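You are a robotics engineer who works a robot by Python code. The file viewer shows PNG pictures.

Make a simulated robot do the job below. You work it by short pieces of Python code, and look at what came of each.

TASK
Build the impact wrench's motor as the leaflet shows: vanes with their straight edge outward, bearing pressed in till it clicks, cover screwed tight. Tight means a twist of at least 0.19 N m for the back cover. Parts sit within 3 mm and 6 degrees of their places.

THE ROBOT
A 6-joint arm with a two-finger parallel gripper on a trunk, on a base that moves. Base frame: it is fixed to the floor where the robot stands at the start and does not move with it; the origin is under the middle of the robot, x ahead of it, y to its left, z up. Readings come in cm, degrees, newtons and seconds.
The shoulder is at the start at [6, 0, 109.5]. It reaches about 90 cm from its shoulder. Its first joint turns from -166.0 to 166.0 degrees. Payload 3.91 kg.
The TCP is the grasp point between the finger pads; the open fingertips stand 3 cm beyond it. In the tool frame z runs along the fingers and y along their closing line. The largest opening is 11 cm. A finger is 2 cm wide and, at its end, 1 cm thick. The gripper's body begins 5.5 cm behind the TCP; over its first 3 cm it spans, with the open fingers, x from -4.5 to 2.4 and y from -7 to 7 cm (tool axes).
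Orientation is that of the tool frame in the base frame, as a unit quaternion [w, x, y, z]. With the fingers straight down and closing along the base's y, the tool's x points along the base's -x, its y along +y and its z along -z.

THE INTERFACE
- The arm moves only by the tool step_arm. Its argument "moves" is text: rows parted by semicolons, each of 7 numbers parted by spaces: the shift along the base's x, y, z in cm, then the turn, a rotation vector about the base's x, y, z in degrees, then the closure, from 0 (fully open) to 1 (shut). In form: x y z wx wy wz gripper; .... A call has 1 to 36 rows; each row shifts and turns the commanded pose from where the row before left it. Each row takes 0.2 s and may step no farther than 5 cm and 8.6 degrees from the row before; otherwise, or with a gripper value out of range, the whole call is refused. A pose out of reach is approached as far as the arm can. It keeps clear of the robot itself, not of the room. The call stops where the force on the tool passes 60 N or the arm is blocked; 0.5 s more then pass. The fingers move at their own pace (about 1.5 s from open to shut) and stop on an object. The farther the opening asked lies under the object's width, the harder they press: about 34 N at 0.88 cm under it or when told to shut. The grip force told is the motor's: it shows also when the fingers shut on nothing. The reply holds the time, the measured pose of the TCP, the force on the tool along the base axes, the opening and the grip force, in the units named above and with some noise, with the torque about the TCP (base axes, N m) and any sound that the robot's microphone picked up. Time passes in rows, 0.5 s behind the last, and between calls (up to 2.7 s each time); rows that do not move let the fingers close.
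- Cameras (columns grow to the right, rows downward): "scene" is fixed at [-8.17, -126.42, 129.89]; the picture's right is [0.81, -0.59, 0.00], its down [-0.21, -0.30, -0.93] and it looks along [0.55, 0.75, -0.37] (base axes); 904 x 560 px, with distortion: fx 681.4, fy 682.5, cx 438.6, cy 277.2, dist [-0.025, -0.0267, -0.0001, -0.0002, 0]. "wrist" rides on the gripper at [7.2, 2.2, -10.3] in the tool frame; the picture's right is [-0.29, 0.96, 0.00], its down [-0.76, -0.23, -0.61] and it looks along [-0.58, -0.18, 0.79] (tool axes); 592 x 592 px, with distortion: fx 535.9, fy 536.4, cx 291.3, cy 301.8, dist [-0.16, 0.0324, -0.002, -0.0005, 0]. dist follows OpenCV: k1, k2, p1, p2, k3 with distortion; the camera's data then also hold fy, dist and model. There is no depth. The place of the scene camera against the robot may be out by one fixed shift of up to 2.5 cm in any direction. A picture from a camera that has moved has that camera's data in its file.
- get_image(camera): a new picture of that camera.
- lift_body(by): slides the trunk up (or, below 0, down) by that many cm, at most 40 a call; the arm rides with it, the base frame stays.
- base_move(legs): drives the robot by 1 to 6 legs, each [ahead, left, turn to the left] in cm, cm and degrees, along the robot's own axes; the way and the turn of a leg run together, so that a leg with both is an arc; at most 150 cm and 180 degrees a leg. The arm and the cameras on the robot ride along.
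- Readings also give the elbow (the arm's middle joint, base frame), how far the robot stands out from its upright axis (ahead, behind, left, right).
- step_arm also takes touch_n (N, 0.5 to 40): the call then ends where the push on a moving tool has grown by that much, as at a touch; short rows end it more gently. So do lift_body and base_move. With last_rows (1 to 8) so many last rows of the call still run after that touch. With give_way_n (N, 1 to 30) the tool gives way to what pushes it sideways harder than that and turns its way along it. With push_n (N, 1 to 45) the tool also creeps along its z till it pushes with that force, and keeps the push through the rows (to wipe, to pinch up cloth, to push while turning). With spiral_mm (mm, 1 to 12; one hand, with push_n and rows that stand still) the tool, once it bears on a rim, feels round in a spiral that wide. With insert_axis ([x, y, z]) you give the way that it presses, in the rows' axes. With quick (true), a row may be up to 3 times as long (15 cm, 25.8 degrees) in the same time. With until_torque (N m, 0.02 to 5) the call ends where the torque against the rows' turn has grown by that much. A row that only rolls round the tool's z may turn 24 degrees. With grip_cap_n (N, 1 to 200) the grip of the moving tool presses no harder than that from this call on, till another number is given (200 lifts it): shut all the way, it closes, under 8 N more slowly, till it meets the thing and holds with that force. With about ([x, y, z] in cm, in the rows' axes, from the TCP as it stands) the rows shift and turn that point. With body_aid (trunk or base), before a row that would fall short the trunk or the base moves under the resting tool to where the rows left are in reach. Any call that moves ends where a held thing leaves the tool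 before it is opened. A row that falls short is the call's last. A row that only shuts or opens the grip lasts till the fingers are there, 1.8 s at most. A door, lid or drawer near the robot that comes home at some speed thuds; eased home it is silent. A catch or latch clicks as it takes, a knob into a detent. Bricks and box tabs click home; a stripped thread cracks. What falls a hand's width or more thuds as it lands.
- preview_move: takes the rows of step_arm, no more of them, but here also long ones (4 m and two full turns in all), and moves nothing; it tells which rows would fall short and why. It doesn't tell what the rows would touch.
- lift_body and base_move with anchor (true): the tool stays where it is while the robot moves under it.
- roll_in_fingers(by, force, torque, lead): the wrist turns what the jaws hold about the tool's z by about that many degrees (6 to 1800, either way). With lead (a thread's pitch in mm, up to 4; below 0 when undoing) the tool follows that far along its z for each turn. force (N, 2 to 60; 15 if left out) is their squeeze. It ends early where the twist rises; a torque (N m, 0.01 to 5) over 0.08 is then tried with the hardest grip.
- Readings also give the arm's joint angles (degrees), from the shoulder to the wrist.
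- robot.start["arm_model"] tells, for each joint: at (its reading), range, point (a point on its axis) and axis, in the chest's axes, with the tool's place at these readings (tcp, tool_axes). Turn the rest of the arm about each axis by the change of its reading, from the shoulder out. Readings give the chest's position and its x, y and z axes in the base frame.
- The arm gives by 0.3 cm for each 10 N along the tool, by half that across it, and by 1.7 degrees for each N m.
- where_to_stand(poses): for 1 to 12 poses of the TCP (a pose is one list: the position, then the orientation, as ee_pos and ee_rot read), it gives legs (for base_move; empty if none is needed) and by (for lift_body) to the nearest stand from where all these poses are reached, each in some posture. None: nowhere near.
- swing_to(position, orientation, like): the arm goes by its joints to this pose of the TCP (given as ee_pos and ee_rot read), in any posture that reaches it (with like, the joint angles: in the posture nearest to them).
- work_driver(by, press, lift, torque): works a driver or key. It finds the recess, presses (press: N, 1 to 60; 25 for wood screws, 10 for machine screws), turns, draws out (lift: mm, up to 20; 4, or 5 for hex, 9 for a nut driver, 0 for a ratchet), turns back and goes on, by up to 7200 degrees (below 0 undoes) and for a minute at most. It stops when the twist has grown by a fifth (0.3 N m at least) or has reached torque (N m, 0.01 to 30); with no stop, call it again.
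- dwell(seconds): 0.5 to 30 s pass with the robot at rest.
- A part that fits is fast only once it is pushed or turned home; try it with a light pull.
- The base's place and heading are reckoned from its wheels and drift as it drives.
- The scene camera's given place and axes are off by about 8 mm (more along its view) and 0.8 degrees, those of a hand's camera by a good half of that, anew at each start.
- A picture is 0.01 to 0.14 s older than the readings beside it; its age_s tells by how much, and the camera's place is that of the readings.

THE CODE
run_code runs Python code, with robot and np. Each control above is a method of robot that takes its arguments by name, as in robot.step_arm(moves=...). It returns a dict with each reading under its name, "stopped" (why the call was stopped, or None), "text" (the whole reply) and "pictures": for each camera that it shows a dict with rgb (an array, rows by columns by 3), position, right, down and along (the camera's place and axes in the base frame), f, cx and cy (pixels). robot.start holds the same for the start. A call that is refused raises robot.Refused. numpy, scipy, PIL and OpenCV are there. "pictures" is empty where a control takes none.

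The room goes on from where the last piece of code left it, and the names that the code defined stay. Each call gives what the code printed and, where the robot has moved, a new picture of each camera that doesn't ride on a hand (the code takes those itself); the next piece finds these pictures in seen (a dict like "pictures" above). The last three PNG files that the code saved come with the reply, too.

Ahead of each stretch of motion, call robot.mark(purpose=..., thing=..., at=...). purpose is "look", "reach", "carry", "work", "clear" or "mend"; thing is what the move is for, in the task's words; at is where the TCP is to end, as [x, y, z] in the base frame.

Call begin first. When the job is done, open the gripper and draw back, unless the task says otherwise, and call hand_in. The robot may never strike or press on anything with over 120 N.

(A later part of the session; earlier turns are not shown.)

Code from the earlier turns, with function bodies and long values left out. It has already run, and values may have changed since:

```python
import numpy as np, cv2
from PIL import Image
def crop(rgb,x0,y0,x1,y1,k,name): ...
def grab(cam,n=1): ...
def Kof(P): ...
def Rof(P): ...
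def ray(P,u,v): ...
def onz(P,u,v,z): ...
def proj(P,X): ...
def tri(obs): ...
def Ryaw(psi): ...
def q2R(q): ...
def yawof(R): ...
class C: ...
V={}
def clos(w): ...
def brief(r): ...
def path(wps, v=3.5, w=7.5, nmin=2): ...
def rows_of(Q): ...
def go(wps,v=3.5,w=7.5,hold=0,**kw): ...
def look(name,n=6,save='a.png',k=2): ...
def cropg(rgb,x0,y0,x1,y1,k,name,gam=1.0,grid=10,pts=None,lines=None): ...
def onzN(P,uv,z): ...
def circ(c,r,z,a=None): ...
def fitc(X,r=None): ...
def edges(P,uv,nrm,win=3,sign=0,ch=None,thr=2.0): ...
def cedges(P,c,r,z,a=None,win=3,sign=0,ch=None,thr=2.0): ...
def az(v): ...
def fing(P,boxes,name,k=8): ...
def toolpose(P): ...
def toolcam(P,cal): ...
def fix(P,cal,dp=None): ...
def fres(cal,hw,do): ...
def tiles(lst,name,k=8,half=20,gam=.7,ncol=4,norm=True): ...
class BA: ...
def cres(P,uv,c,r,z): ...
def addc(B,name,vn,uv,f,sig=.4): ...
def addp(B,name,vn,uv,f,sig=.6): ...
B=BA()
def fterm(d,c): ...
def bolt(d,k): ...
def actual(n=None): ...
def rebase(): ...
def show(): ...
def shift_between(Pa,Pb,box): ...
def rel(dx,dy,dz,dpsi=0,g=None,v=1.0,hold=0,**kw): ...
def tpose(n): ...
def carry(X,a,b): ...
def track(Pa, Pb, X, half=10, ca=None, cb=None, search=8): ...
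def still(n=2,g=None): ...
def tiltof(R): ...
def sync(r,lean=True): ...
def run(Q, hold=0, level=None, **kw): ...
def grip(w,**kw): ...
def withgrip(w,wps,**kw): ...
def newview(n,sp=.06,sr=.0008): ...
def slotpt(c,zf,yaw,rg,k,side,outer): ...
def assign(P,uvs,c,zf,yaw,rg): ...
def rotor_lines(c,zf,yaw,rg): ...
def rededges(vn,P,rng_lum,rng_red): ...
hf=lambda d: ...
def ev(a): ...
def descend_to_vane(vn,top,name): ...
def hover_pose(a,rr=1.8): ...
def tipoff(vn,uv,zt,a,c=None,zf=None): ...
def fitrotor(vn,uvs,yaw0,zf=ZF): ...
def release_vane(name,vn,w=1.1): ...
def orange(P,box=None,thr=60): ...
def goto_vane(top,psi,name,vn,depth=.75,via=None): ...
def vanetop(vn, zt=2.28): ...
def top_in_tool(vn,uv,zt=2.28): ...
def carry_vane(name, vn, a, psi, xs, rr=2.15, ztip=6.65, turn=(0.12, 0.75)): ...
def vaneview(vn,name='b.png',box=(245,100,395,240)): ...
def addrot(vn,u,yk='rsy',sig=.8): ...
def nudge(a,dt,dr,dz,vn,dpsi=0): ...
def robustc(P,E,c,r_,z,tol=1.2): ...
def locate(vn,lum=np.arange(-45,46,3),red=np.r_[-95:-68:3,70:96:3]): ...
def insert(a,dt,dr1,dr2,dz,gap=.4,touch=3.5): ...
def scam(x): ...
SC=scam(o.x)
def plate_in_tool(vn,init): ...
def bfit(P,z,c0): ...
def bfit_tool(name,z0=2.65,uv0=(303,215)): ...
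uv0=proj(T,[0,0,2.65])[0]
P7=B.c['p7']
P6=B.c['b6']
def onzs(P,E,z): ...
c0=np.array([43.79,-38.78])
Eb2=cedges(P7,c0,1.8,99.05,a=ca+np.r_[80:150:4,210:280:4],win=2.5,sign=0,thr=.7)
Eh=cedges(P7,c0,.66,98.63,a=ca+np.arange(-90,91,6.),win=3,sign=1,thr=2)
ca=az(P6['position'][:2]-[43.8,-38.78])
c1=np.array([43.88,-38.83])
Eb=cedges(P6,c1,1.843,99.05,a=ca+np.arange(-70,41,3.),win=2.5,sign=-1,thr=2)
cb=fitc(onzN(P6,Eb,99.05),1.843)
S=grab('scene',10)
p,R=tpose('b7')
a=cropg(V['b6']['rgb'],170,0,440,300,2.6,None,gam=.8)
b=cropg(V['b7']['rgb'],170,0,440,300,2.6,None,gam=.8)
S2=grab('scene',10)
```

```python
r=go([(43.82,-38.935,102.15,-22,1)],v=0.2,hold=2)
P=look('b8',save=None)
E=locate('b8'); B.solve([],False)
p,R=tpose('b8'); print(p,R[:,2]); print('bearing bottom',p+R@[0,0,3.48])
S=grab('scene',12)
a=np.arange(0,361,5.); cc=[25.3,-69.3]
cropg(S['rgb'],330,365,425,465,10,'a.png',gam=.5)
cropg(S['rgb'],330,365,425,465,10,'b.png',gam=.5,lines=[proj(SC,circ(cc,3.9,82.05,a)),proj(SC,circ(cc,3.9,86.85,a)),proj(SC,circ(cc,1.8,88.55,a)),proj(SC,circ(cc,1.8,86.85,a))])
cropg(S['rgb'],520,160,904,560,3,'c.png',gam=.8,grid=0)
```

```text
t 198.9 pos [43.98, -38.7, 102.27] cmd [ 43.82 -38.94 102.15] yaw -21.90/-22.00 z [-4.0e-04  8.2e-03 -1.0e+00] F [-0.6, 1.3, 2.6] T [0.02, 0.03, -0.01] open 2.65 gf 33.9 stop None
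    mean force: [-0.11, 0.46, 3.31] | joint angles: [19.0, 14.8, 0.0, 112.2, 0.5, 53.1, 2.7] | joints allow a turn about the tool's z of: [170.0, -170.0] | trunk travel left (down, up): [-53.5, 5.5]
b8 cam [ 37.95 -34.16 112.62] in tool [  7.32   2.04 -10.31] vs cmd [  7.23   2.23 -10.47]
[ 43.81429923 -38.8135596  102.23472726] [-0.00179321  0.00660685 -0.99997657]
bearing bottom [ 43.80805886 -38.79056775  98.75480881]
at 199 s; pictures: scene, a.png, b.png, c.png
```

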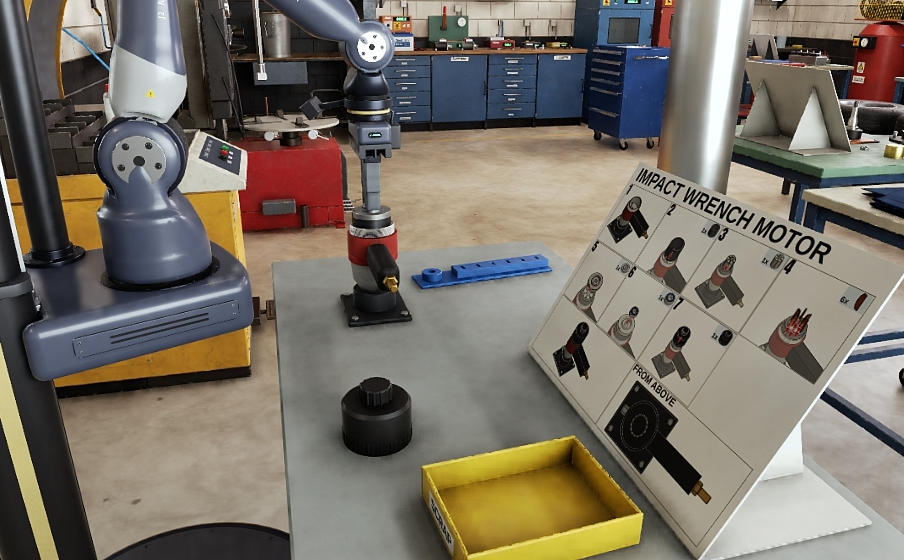

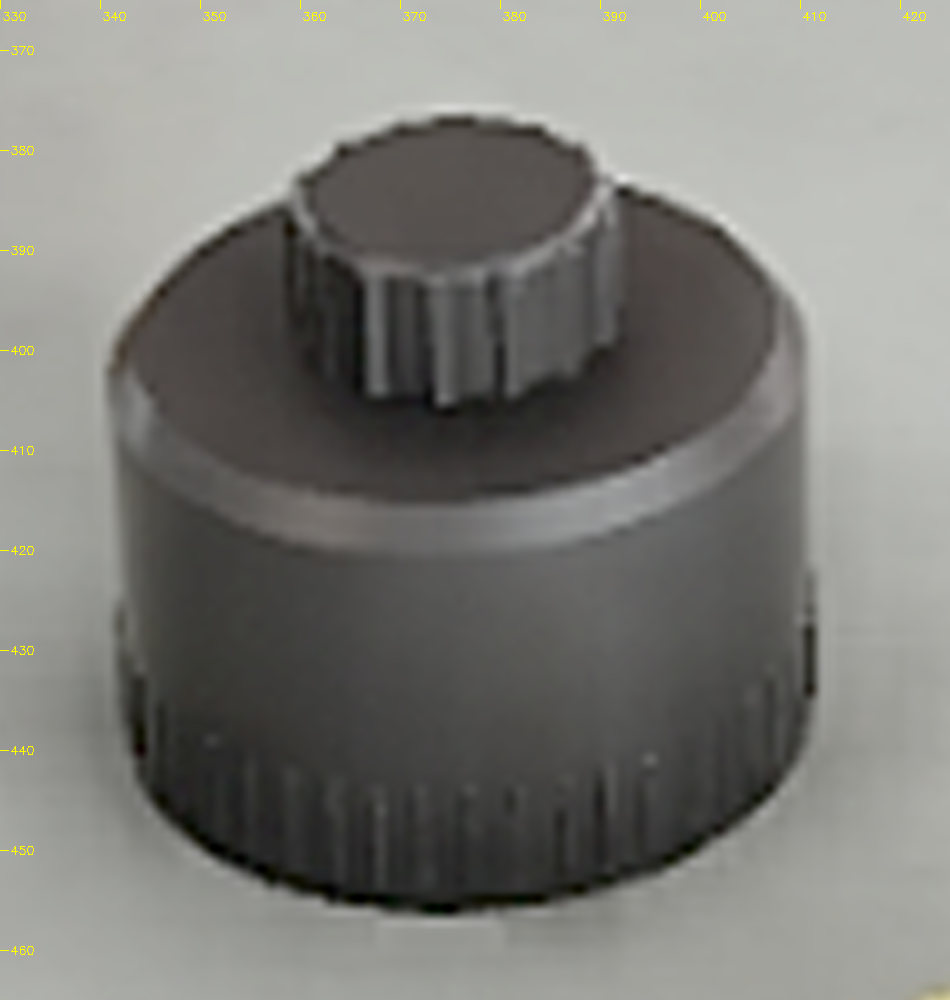

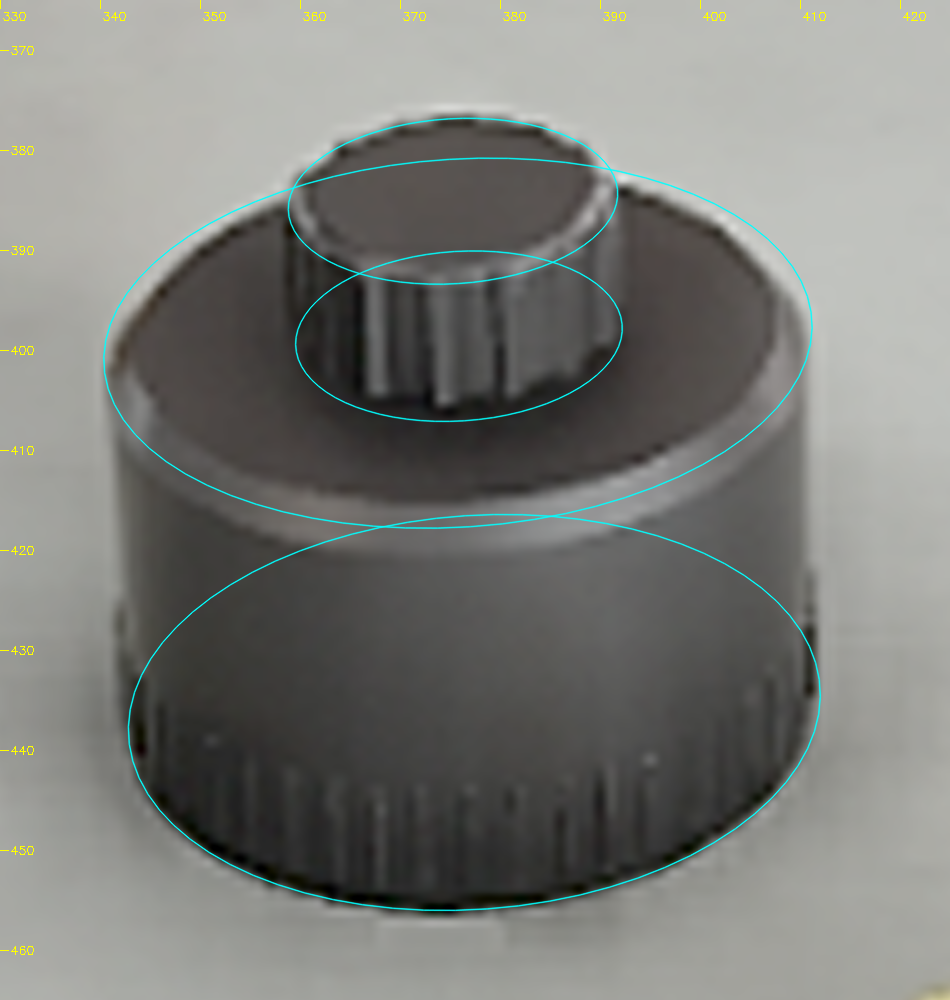

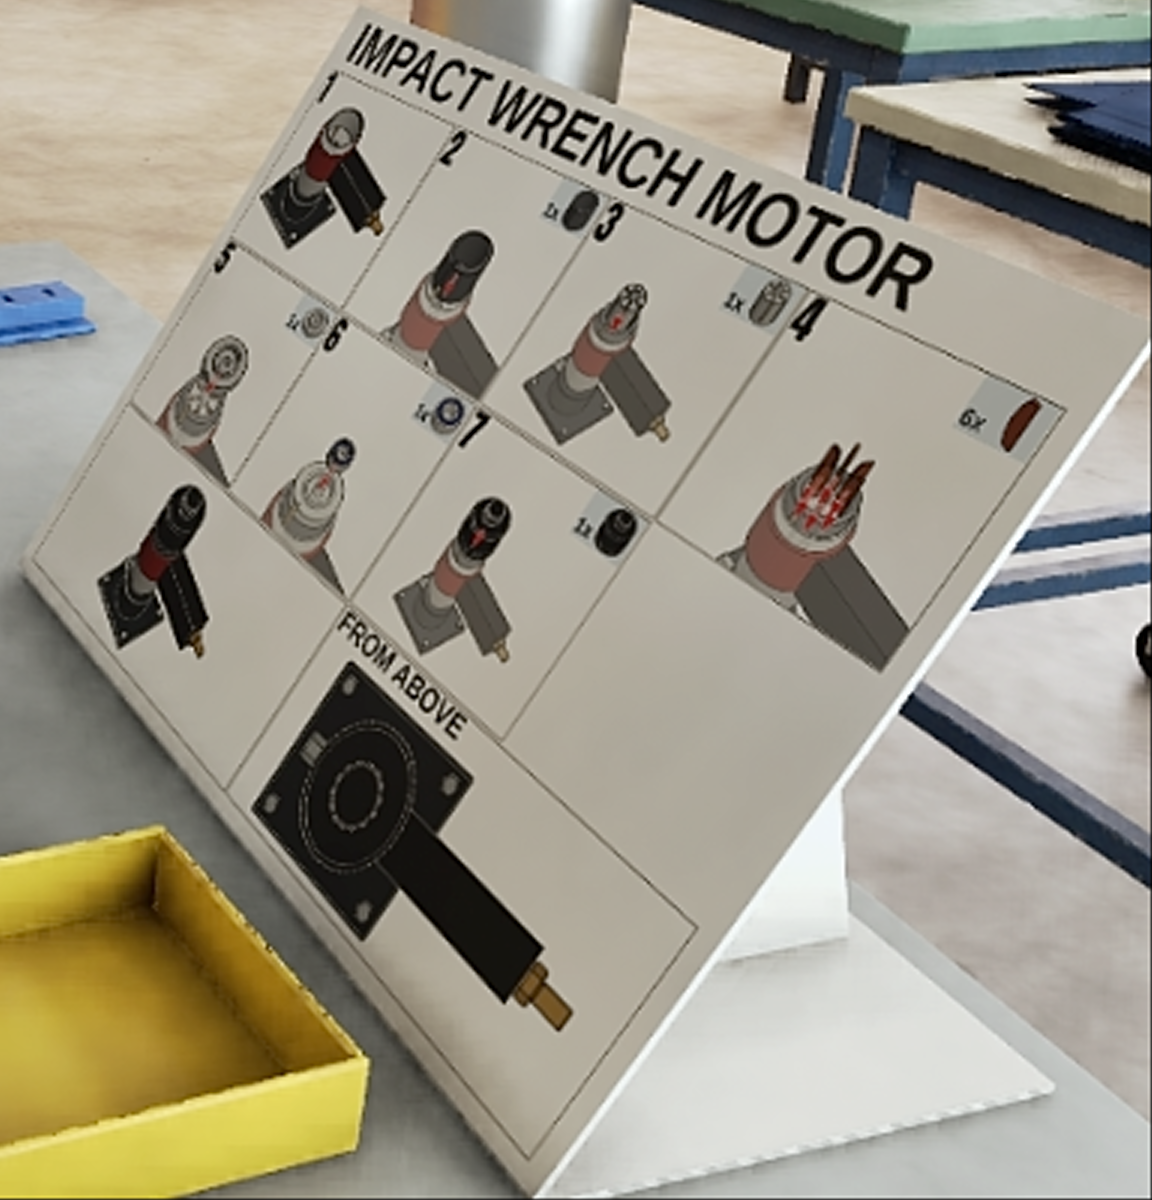

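```python
def prev(wps):
    P=np.array([[*C.p,C.psi]]+[list(w) for w in wps],float); D=np.diff(P,axis=0)
    r=robot.preview_move(moves='; '.join('%.2f %.2f %.2f 0 0 %.2f 0.5'%tuple(d) for d in D)); print(r['text'])
prev([(43.8,-39,106,-22),(35,-55,103,20),(25.3,-69.3,94,70),(25.3,-69.3,90.15,70),(25.3,-69.3,95,70),(35,-54,108,105),(43.85,-38.9,109.5,145),(43.85,-38.9,104,145),(43.85,-38.9,103.8,30),(43.85,-38.9,103.6,-80),(43.85,-38.9,103.3,-185)])
```

```text
every row is in reach
at 199 s; pictures: scene
```

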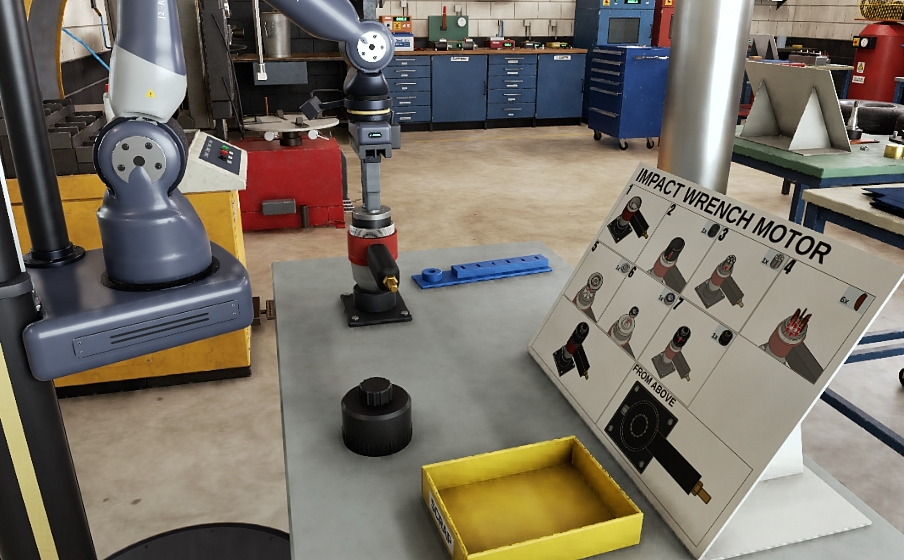

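```python
robot.mark(purpose='clear',thing='bearing',at=[43.8,-39.0,105.0])
Q=withgrip(3.9,[(43.82,-38.94,103.2,-22,clos(4.4)),(43.7,-39.1,105.0,-20,clos(5.2))],v=1.5)
r=run(Q)
P=look('b9')
E=locate('b9'); B.solve([],False)
P9=B.c['b9']
o=bfit(P9,99.5,[43.85,-38.8]); print([np.round(x,3) for x in o[:6]])
S=grab('scene',10); cropg(S['rgb'],340,180,405,245,12,'b.png',gam=.7)
```

```text
t 201.0 pos [43.85, -38.99, 104.99] cmd [ 43.7 -39.1 105. ] yaw -20.15/-20.00 z [-0.0029  0.0066 -1.    ] F [0.1, 0.9, -0.1] T [0.0, 0.0, -0.01] open 5.21 gf 0.0 stop None
    joint angles: [19.3, 11.7, 0.0, 110.1, 0.3, 58.4, 0.6] | joints allow a turn about the tool's z of: [170.0, -170.0] | trunk travel left (down, up): [-53.5, 5.5]
b9 cam [ 37.71 -34.57 115.34] in tool [  7.34   2.09 -10.3 ] vs cmd [  7.18   2.21 -10.34]
[array([ 43.808, -38.78 ]), np.float64(1.178), np.float64(0.002), array([ 43.811, -38.779]), np.float64(0.856), np.float64(0.002)]
at 201 s; pictures: scene, a.png, b.png
```

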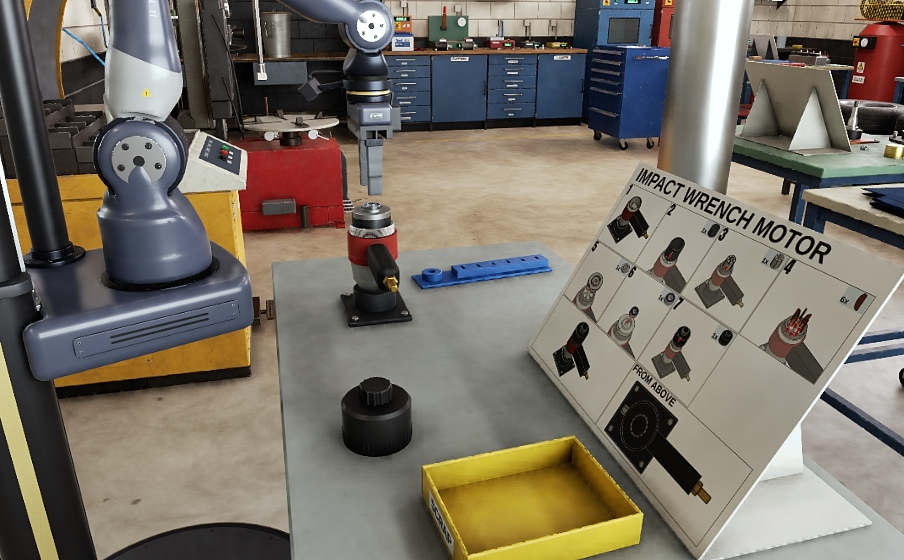

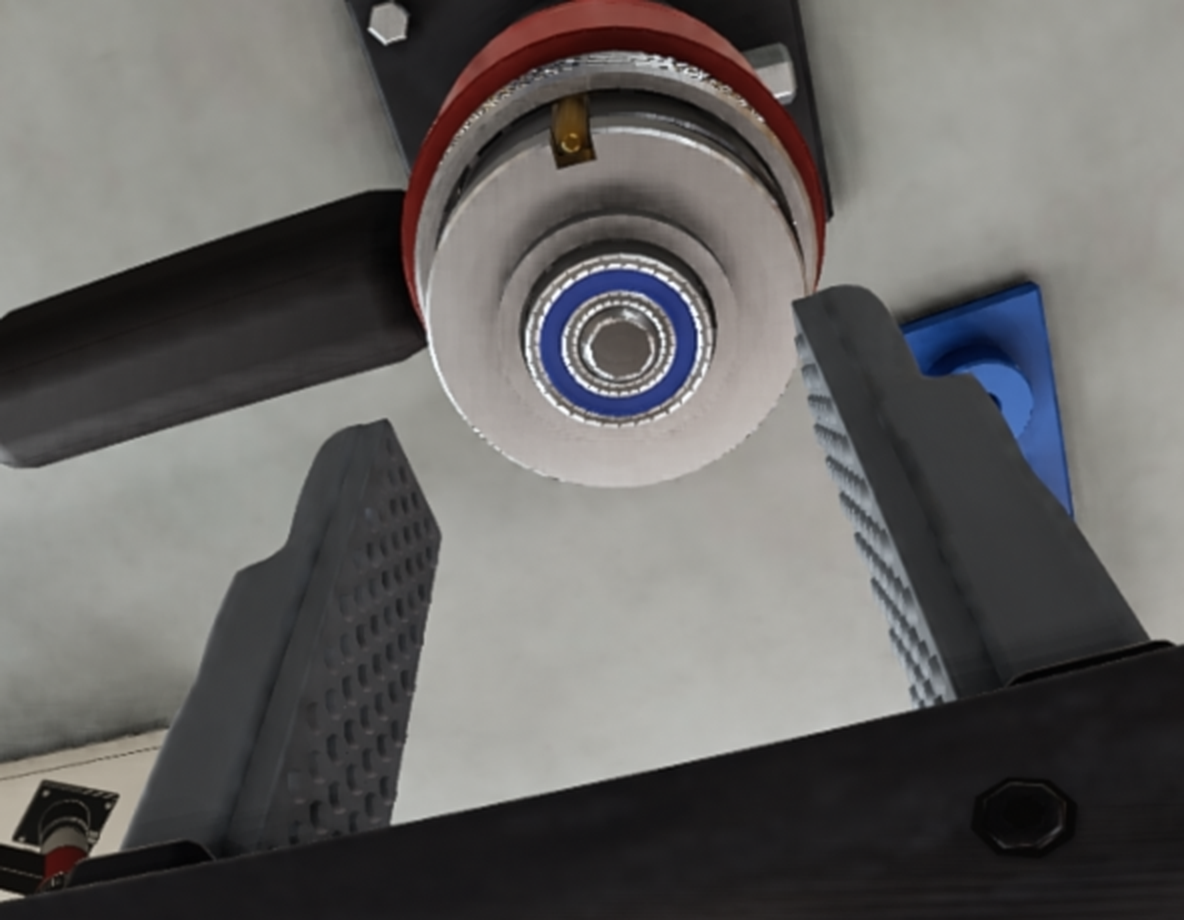

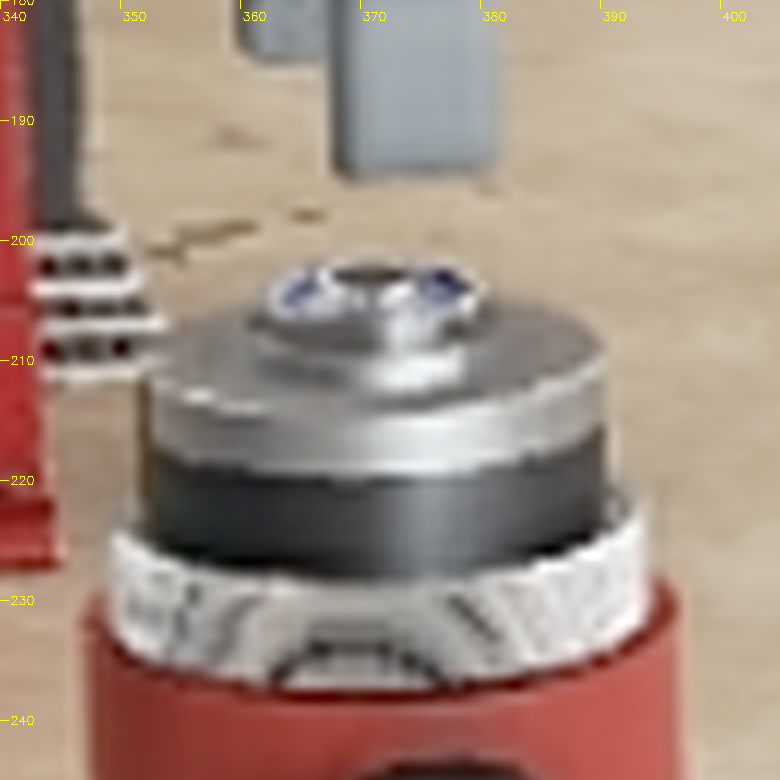

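```python
robot.mark(purpose='reach',thing='back cover',at=[25.3,-69.3,90.15])
g=clos(5.6)
r=go([(37,-50,104.3,12,g),(27.3,-66,97.5,60,g),(25.25,-69.4,92.8,70,g)],v=3.8)
P=look('k1')
```

```text
t 204.3 pos [25.23, -69.35, 92.97] cmd [ 25.25 -69.4   92.8 ] yaw 70.05/70.00 z [-0.0016 -0.0011 -1.    ] F [-0.6, -0.5, -0.5] T [-0.01, -0.05, -0.02] open 5.52 gf 0.1 stop None
    joint angles: [74.8, 39.2, 0.0, 96.4, -0.2, 44.2, -144.5] | joints allow a turn about the tool's z of: [310.0, -20.0] | trunk travel left (down, up): [-53.5, 5.5]
k1 cam [ 20.67 -75.47 103.11] in tool [  7.33   2.21 -10.13] vs cmd [  7.27   2.23 -10.31]
at 204 s; pictures: scene, a.png
```

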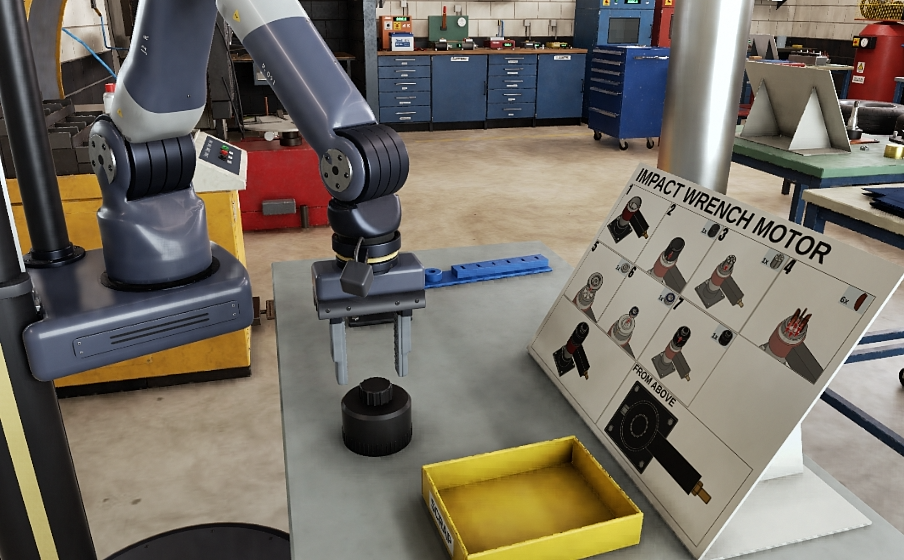

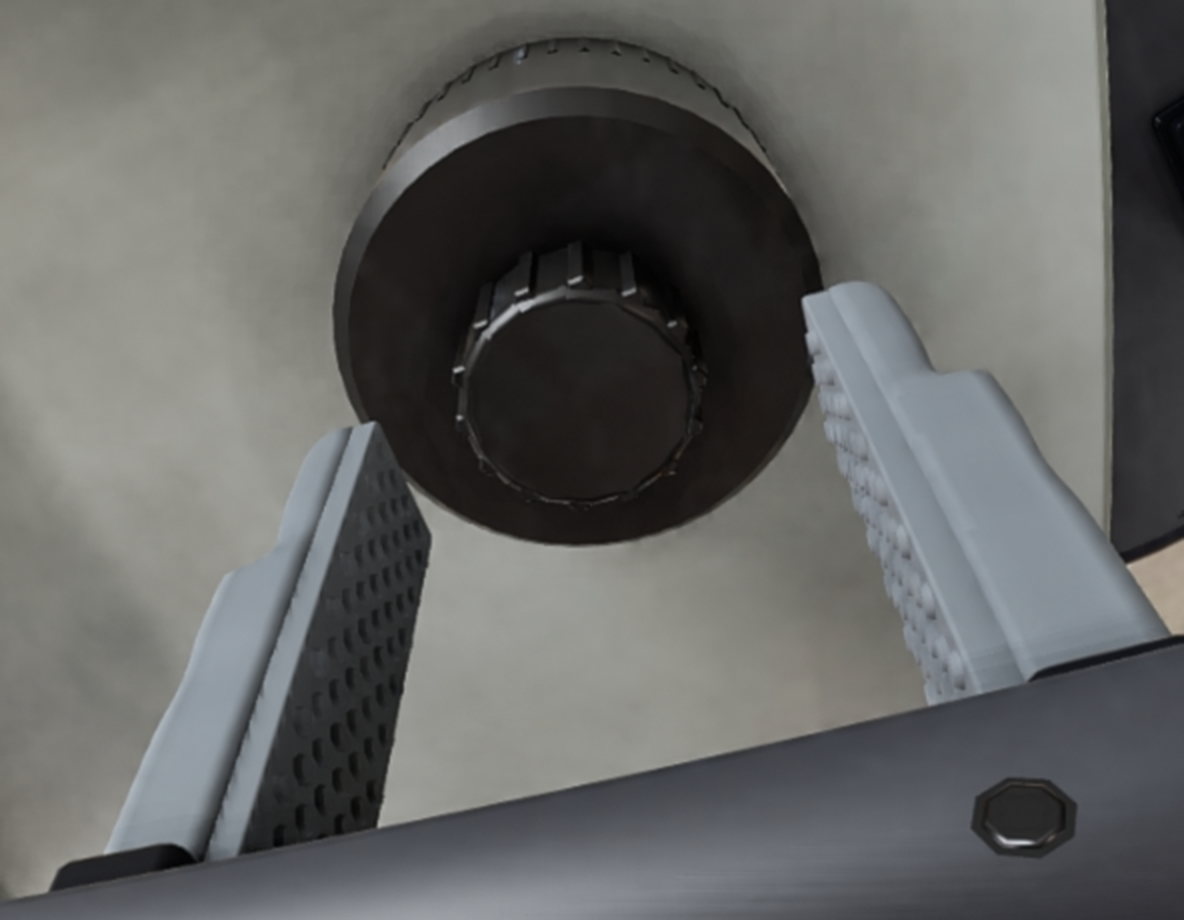

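```python
P=fix(V['k1'],B.d['cal']); p,R=toolpose(V['k1']); print(p,R[:,2])
a=np.arange(0,361,4.)
c=onz(P,289.5,200,88.55)[:2]; print(c)
ca=az(P['position'][:2]-c)
# top flat edge of the body: far side is a silhouette, near side meets the chamfer
rt=3.6
for win in (7,4,2.5):
    E=np.r_[cedges(P,c,rt,86.9,a=ca+np.arange(150,211,3.),win=win,sign=1,thr=3),cedges(P,c,rt,86.9,a=ca+np.arange(-80,81,4.),win=win,sign=1,thr=1.2)]
    c,rt,e=fitc(onzN(P,E,86.9)); print(c,rt,e)
cropg(P['rgb'],150,0,430,290,3.6,'a.png',gam=.5,pts=E,lines=[proj(P,circ(c,3.9,82.03,ca+np.arange(-60,61,3.))),proj(P,circ(c,1.6,88.55,a)),proj(P,circ(c,3.85,86.6,a))])
cropg(P['rgb'],215,110,365,270,6,'b.png',gam=.4)
```

```text
[ 25.17835695 -69.45592583  92.78914105] [-0.00165891 -0.0022182  -0.99999616]
[ 25.58914522 -69.45762357]
[ 25.60763512 -69.4492195 ] 3.5777859090153763 0.004881409057604369
[ 25.60800262 -69.44952645] 3.5779433872547024 0.004340294506862463
[ 25.60668677 -69.44886085] 3.578224069169183 0.004132533722050136
at 204 s; pictures: a.png, b.png
```

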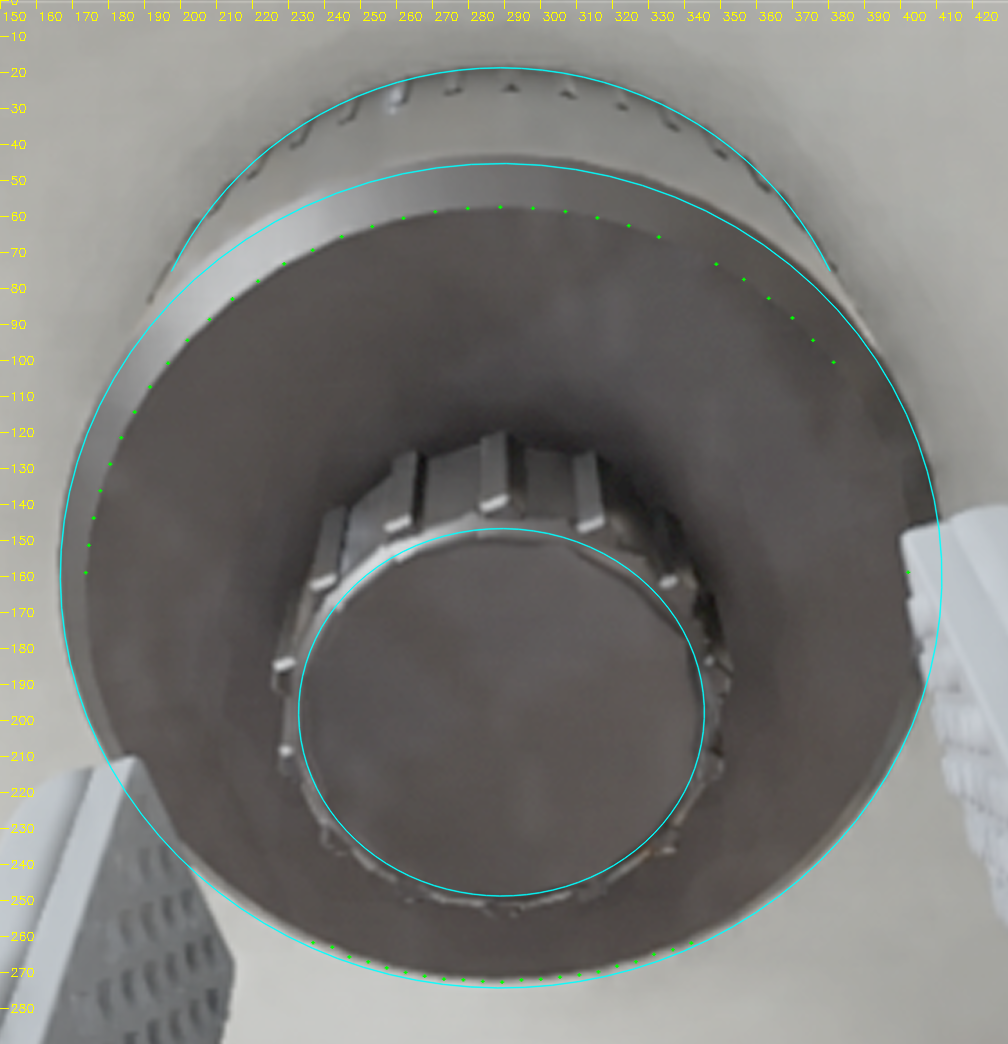

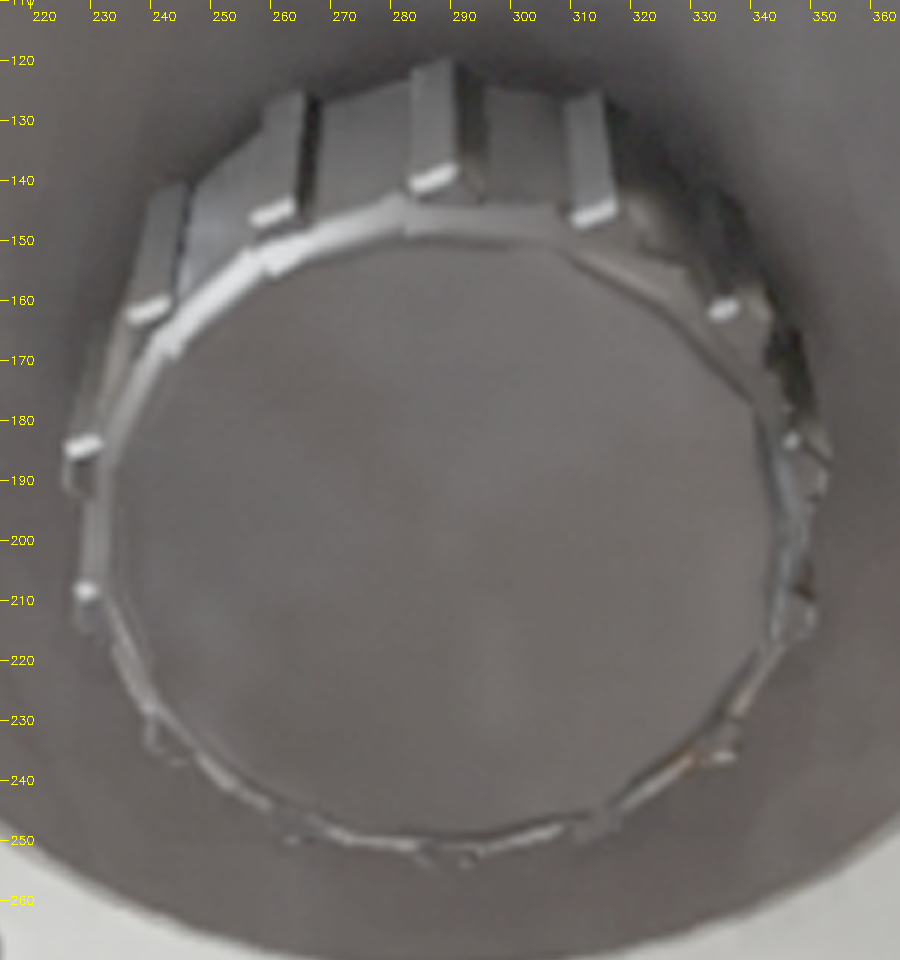

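```python
r=go([(25.6,-69.44,91.6,70,clos(5.2)),(25.63,-69.44,90.2,70,clos(4.8))],v=1.0,touch_n=5)
P=look('k2')
def kfit(name,z,c=(0,0),rt=3.58,far=True):
    T=toolcam(V[name],B.d['cal']); c=np.array(c,float); ca=az(T['position'][:2])
    for win in (7,4,2.5):
        E=np.r_[cedges(T,c,rt,z,a=ca+np.arange(165,196,2.),win=win,sign=1,thr=3),cedges(T,c,rt,z,a=ca+np.arange(-60,61,3.),win=win,sign=1,thr=1.2)]
        c,rt,e=fitc(onzN(T,E,z))
    return c,rt,e,E,T
for z in (3.1,3.3,3.5):
    o=kfit('k2',z); print(z,np.round(o[0],3),round(o[1],3),round(o[2],4))
cropg(o[4]['rgb'],130,20,470,340,3,'b.png',gam=.5,pts=o[3])
```

```text
t 207.0 pos [25.61, -69.29, 90.34] cmd [ 25.63 -69.44  90.2 ] yaw 69.80/70.00 z [-2.8e-03  5.0e-04 -1.0e+00] F [-0.1, -0.2, 0.2] T [-0.01, 0.01, -0.01] open 4.81 gf 0.0 stop None
    joint angles: [74.2, 42.6, 0.0, 96.7, -0.2, 40.6, -143.8] | joints allow a turn about the tool's z of: [310.0, -30.0] | trunk travel left (down, up): [-53.5, 5.5]
k2 cam [ 21.02 -75.36 100.49] in tool [  7.29   2.24 -10.14] vs cmd [  7.14   2.31 -10.29]
3.1 [0.208 0.009] 3.514 0.0023
3.3 [ 0.11  -0.017] 3.569 0.0029
3.5 [ 0.012 -0.043] 3.625 0.0025
at 207 s; pictures: scene, a.png, b.png
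```

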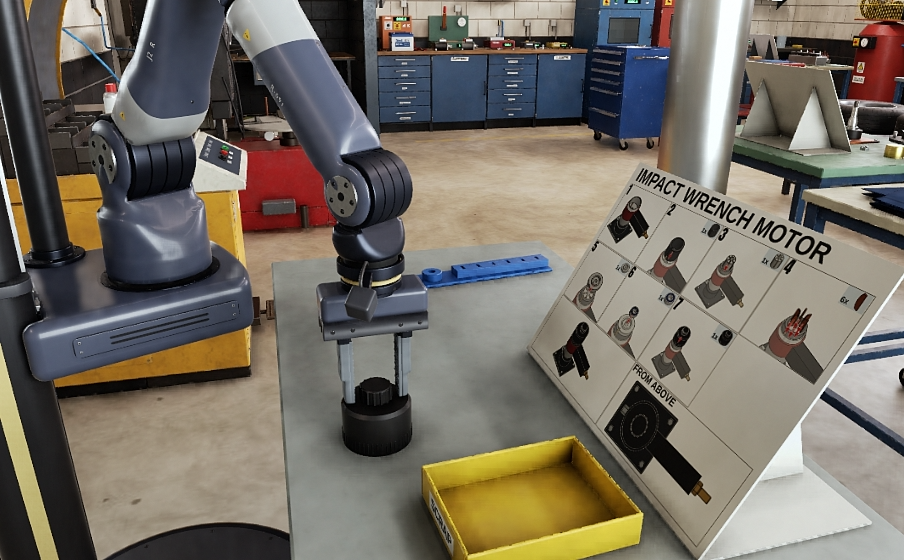

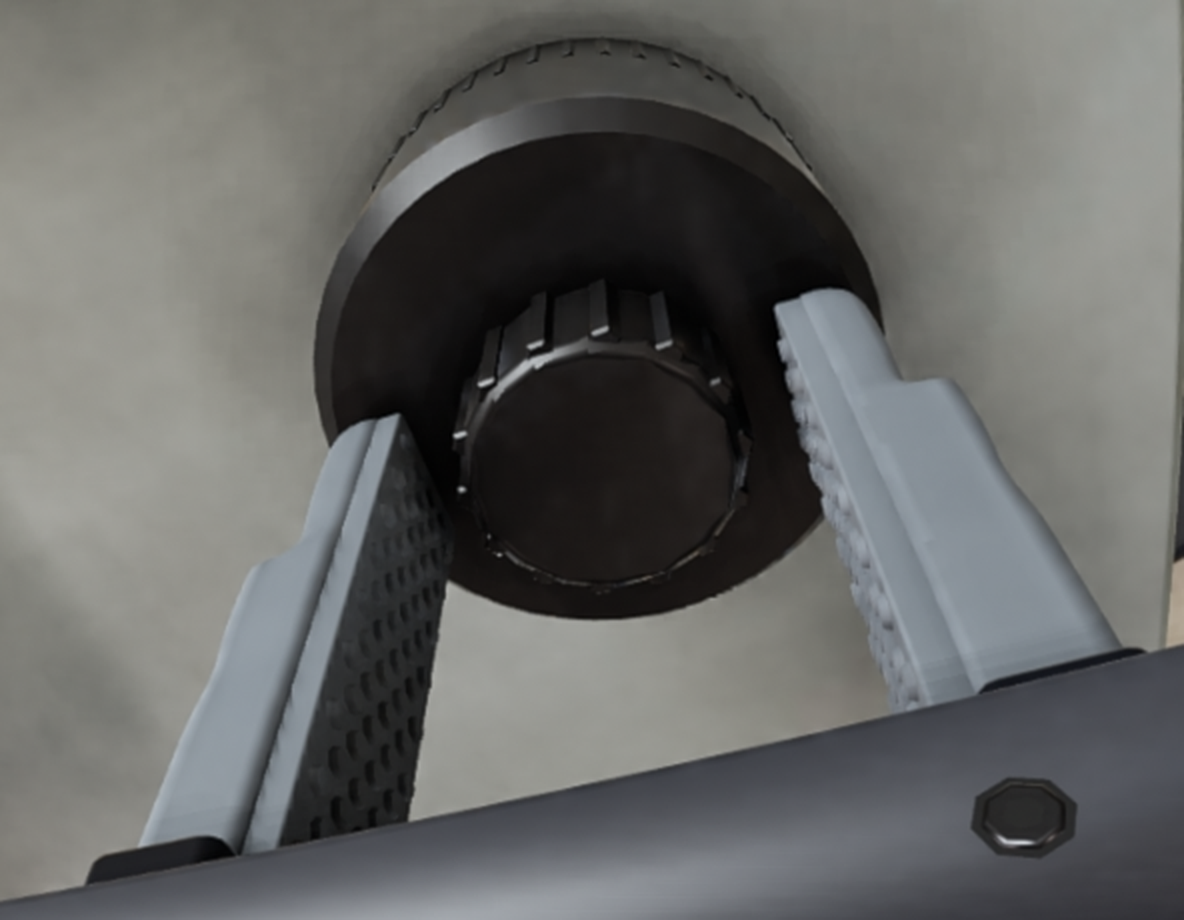

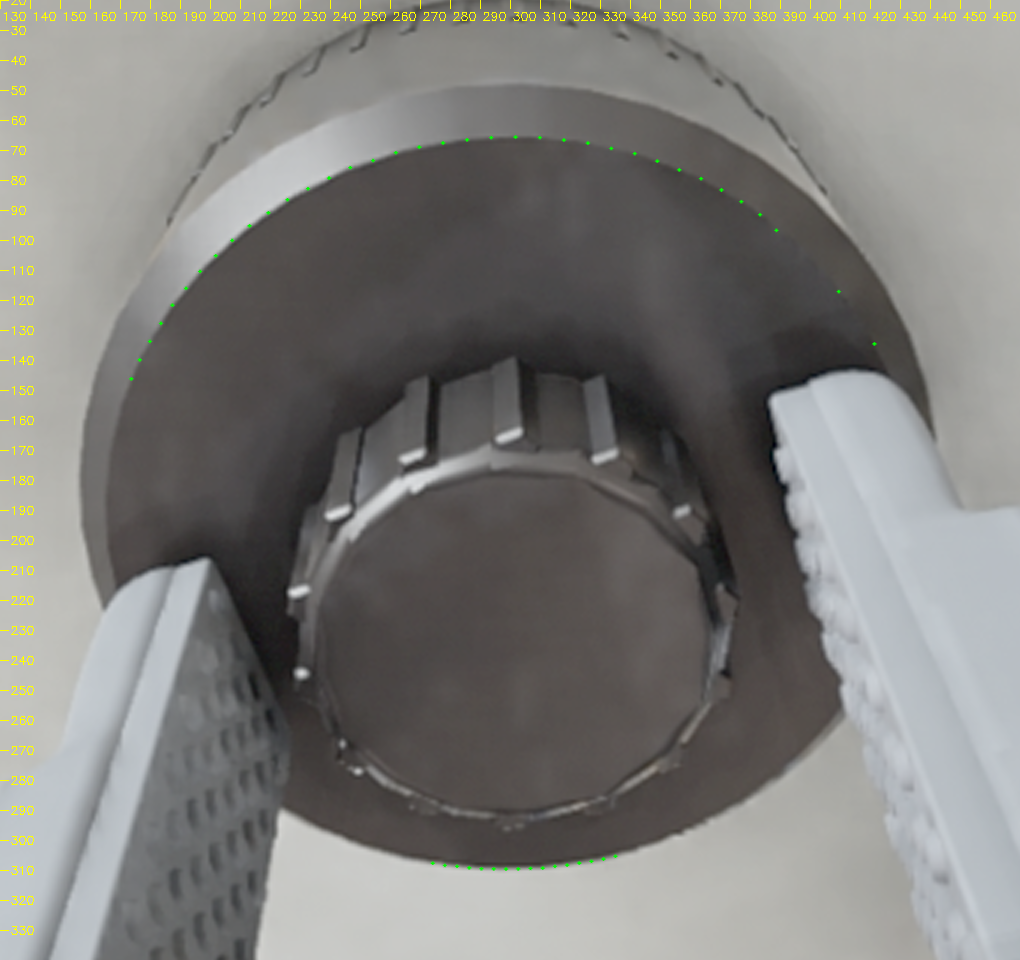

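```python
Q=np.array([[*C.p,70,C.g],[25.615,-69.49,90.17,70,clos(4.4)],[25.615,-69.49,90.17,70,1.0]])
r=run(Q)
P=look('k3',save=None)
for z in (3.1,3.3,3.5):
    o=kfit('k3',z); print(z,np.round(o[0],3),round(o[1],3),round(o[2],4))
cropg(o[4]['rgb'],130,0,470,340,3,'a.png',gam=.5,pts=o[3])
```

```text
t 207.8 pos [25.69, -69.3, 90.17] cmd [ 25.62 -69.49  90.17] yaw 69.80/70.00 z [-0.0039  0.0021 -1.    ] F [-0.8, 1.7, 1.6] T [-0.01, -0.01, -0.04] open 3.48 gf 33.6 stop None
    joint angles: [74.2, 42.9, 0.0, 96.5, -0.2, 40.7, -143.8] | joints allow a turn about the tool's z of: [310.0, -30.0] | trunk travel left (down, up): [-53.5, 5.5]
k3 cam [ 21.09 -75.37 100.52] in tool [  7.28   2.27 -10.34] vs cmd [  7.07   2.24 -10.35]
3.1 [0.194 0.024] 3.525 0.0024
3.3 [ 0.096 -0.002] 3.58 0.0025
3.5 [-0.002 -0.028] 3.636 0.0024
at 208 s; pictures: scene, a.png
```

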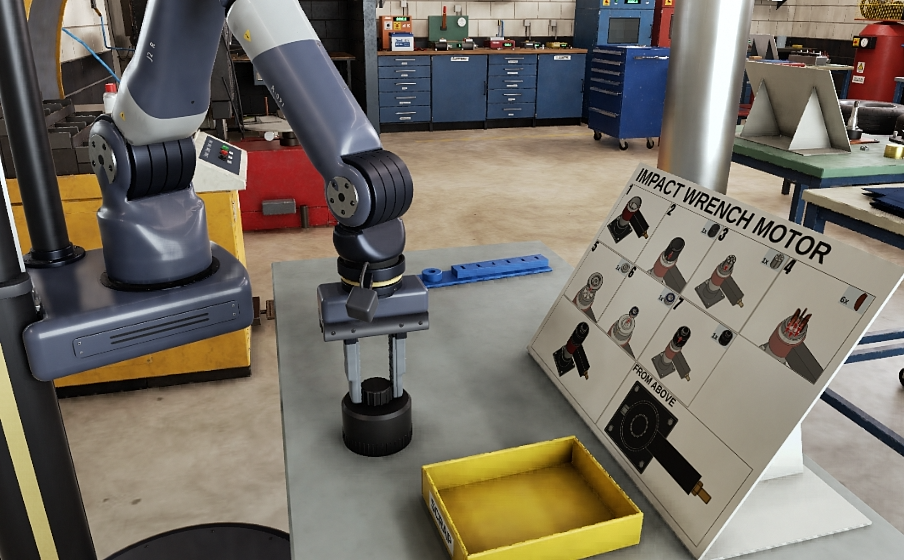

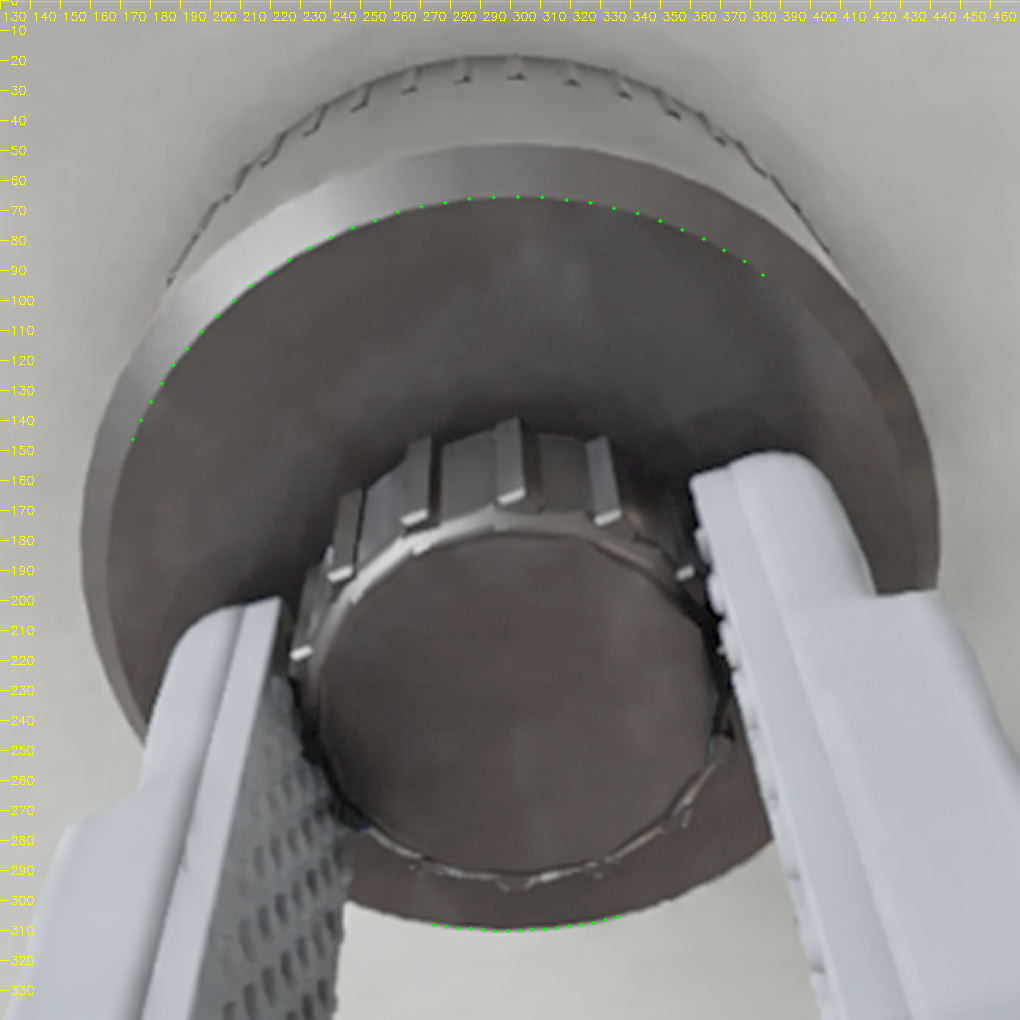

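```python
robot.mark(purpose='carry',thing='back cover',at=[43.83,-38.8,104.5])
r=go([(25.7,-69.2,94,72,1),(28.5,-63,103,92,1),(37,-49.5,109.6,122,1),(43.2,-40,109.6,142,1),(43.80,-38.87,108.2,145,1)],v=3.8)
P=look('k4')
for z in (3.3,):
    o=kfit('k4',z); print(z,np.round(o[0],3),round(o[1],3),round(o[2],4))
S=grab('scene',12); cropg(S['rgb'],330,140,415,260,8,'b.png',gam=.7)
print(toolpose(V['k4']))
```

```text
t 211.8 pos [43.94, -38.81, 108.38] cmd [ 43.8  -38.87 108.2 ] yaw 145.09/145.00 z [ 0.0014 -0.0088 -1.    ] F [0.2, 0.6, -1.1] T [0.01, -0.04, 0.03] open 3.48 gf 34.3 stop None
    joint angles: [18.5, 8.3, 0.0, 107.1, -0.5, 64.4, -163.3] | joints allow a turn about the tool's z of: [330.0, 0.0] | trunk travel left (down, up): [-53.5, 5.5]
k4 cam [ 48.69 -44.72 118.57] in tool [  7.34   2.19 -10.13] vs cmd [  7.36   1.99 -10.37]
3.3 [ 0.095 -0.004] 3.581 0.0025
(array([ 44.02682833, -38.8802109 , 108.21788943]), array([[ 8.19786712e-01, -5.72668948e-01,  1.49843881e-04],
       [-5.72646029e-01, -8.19756188e-01, -8.73604666e-03],
       [ 5.12569810e-03,  7.07588746e-03, -9.99961829e-01]]))
at 212 s; pictures: scene, a.png, b.png
```

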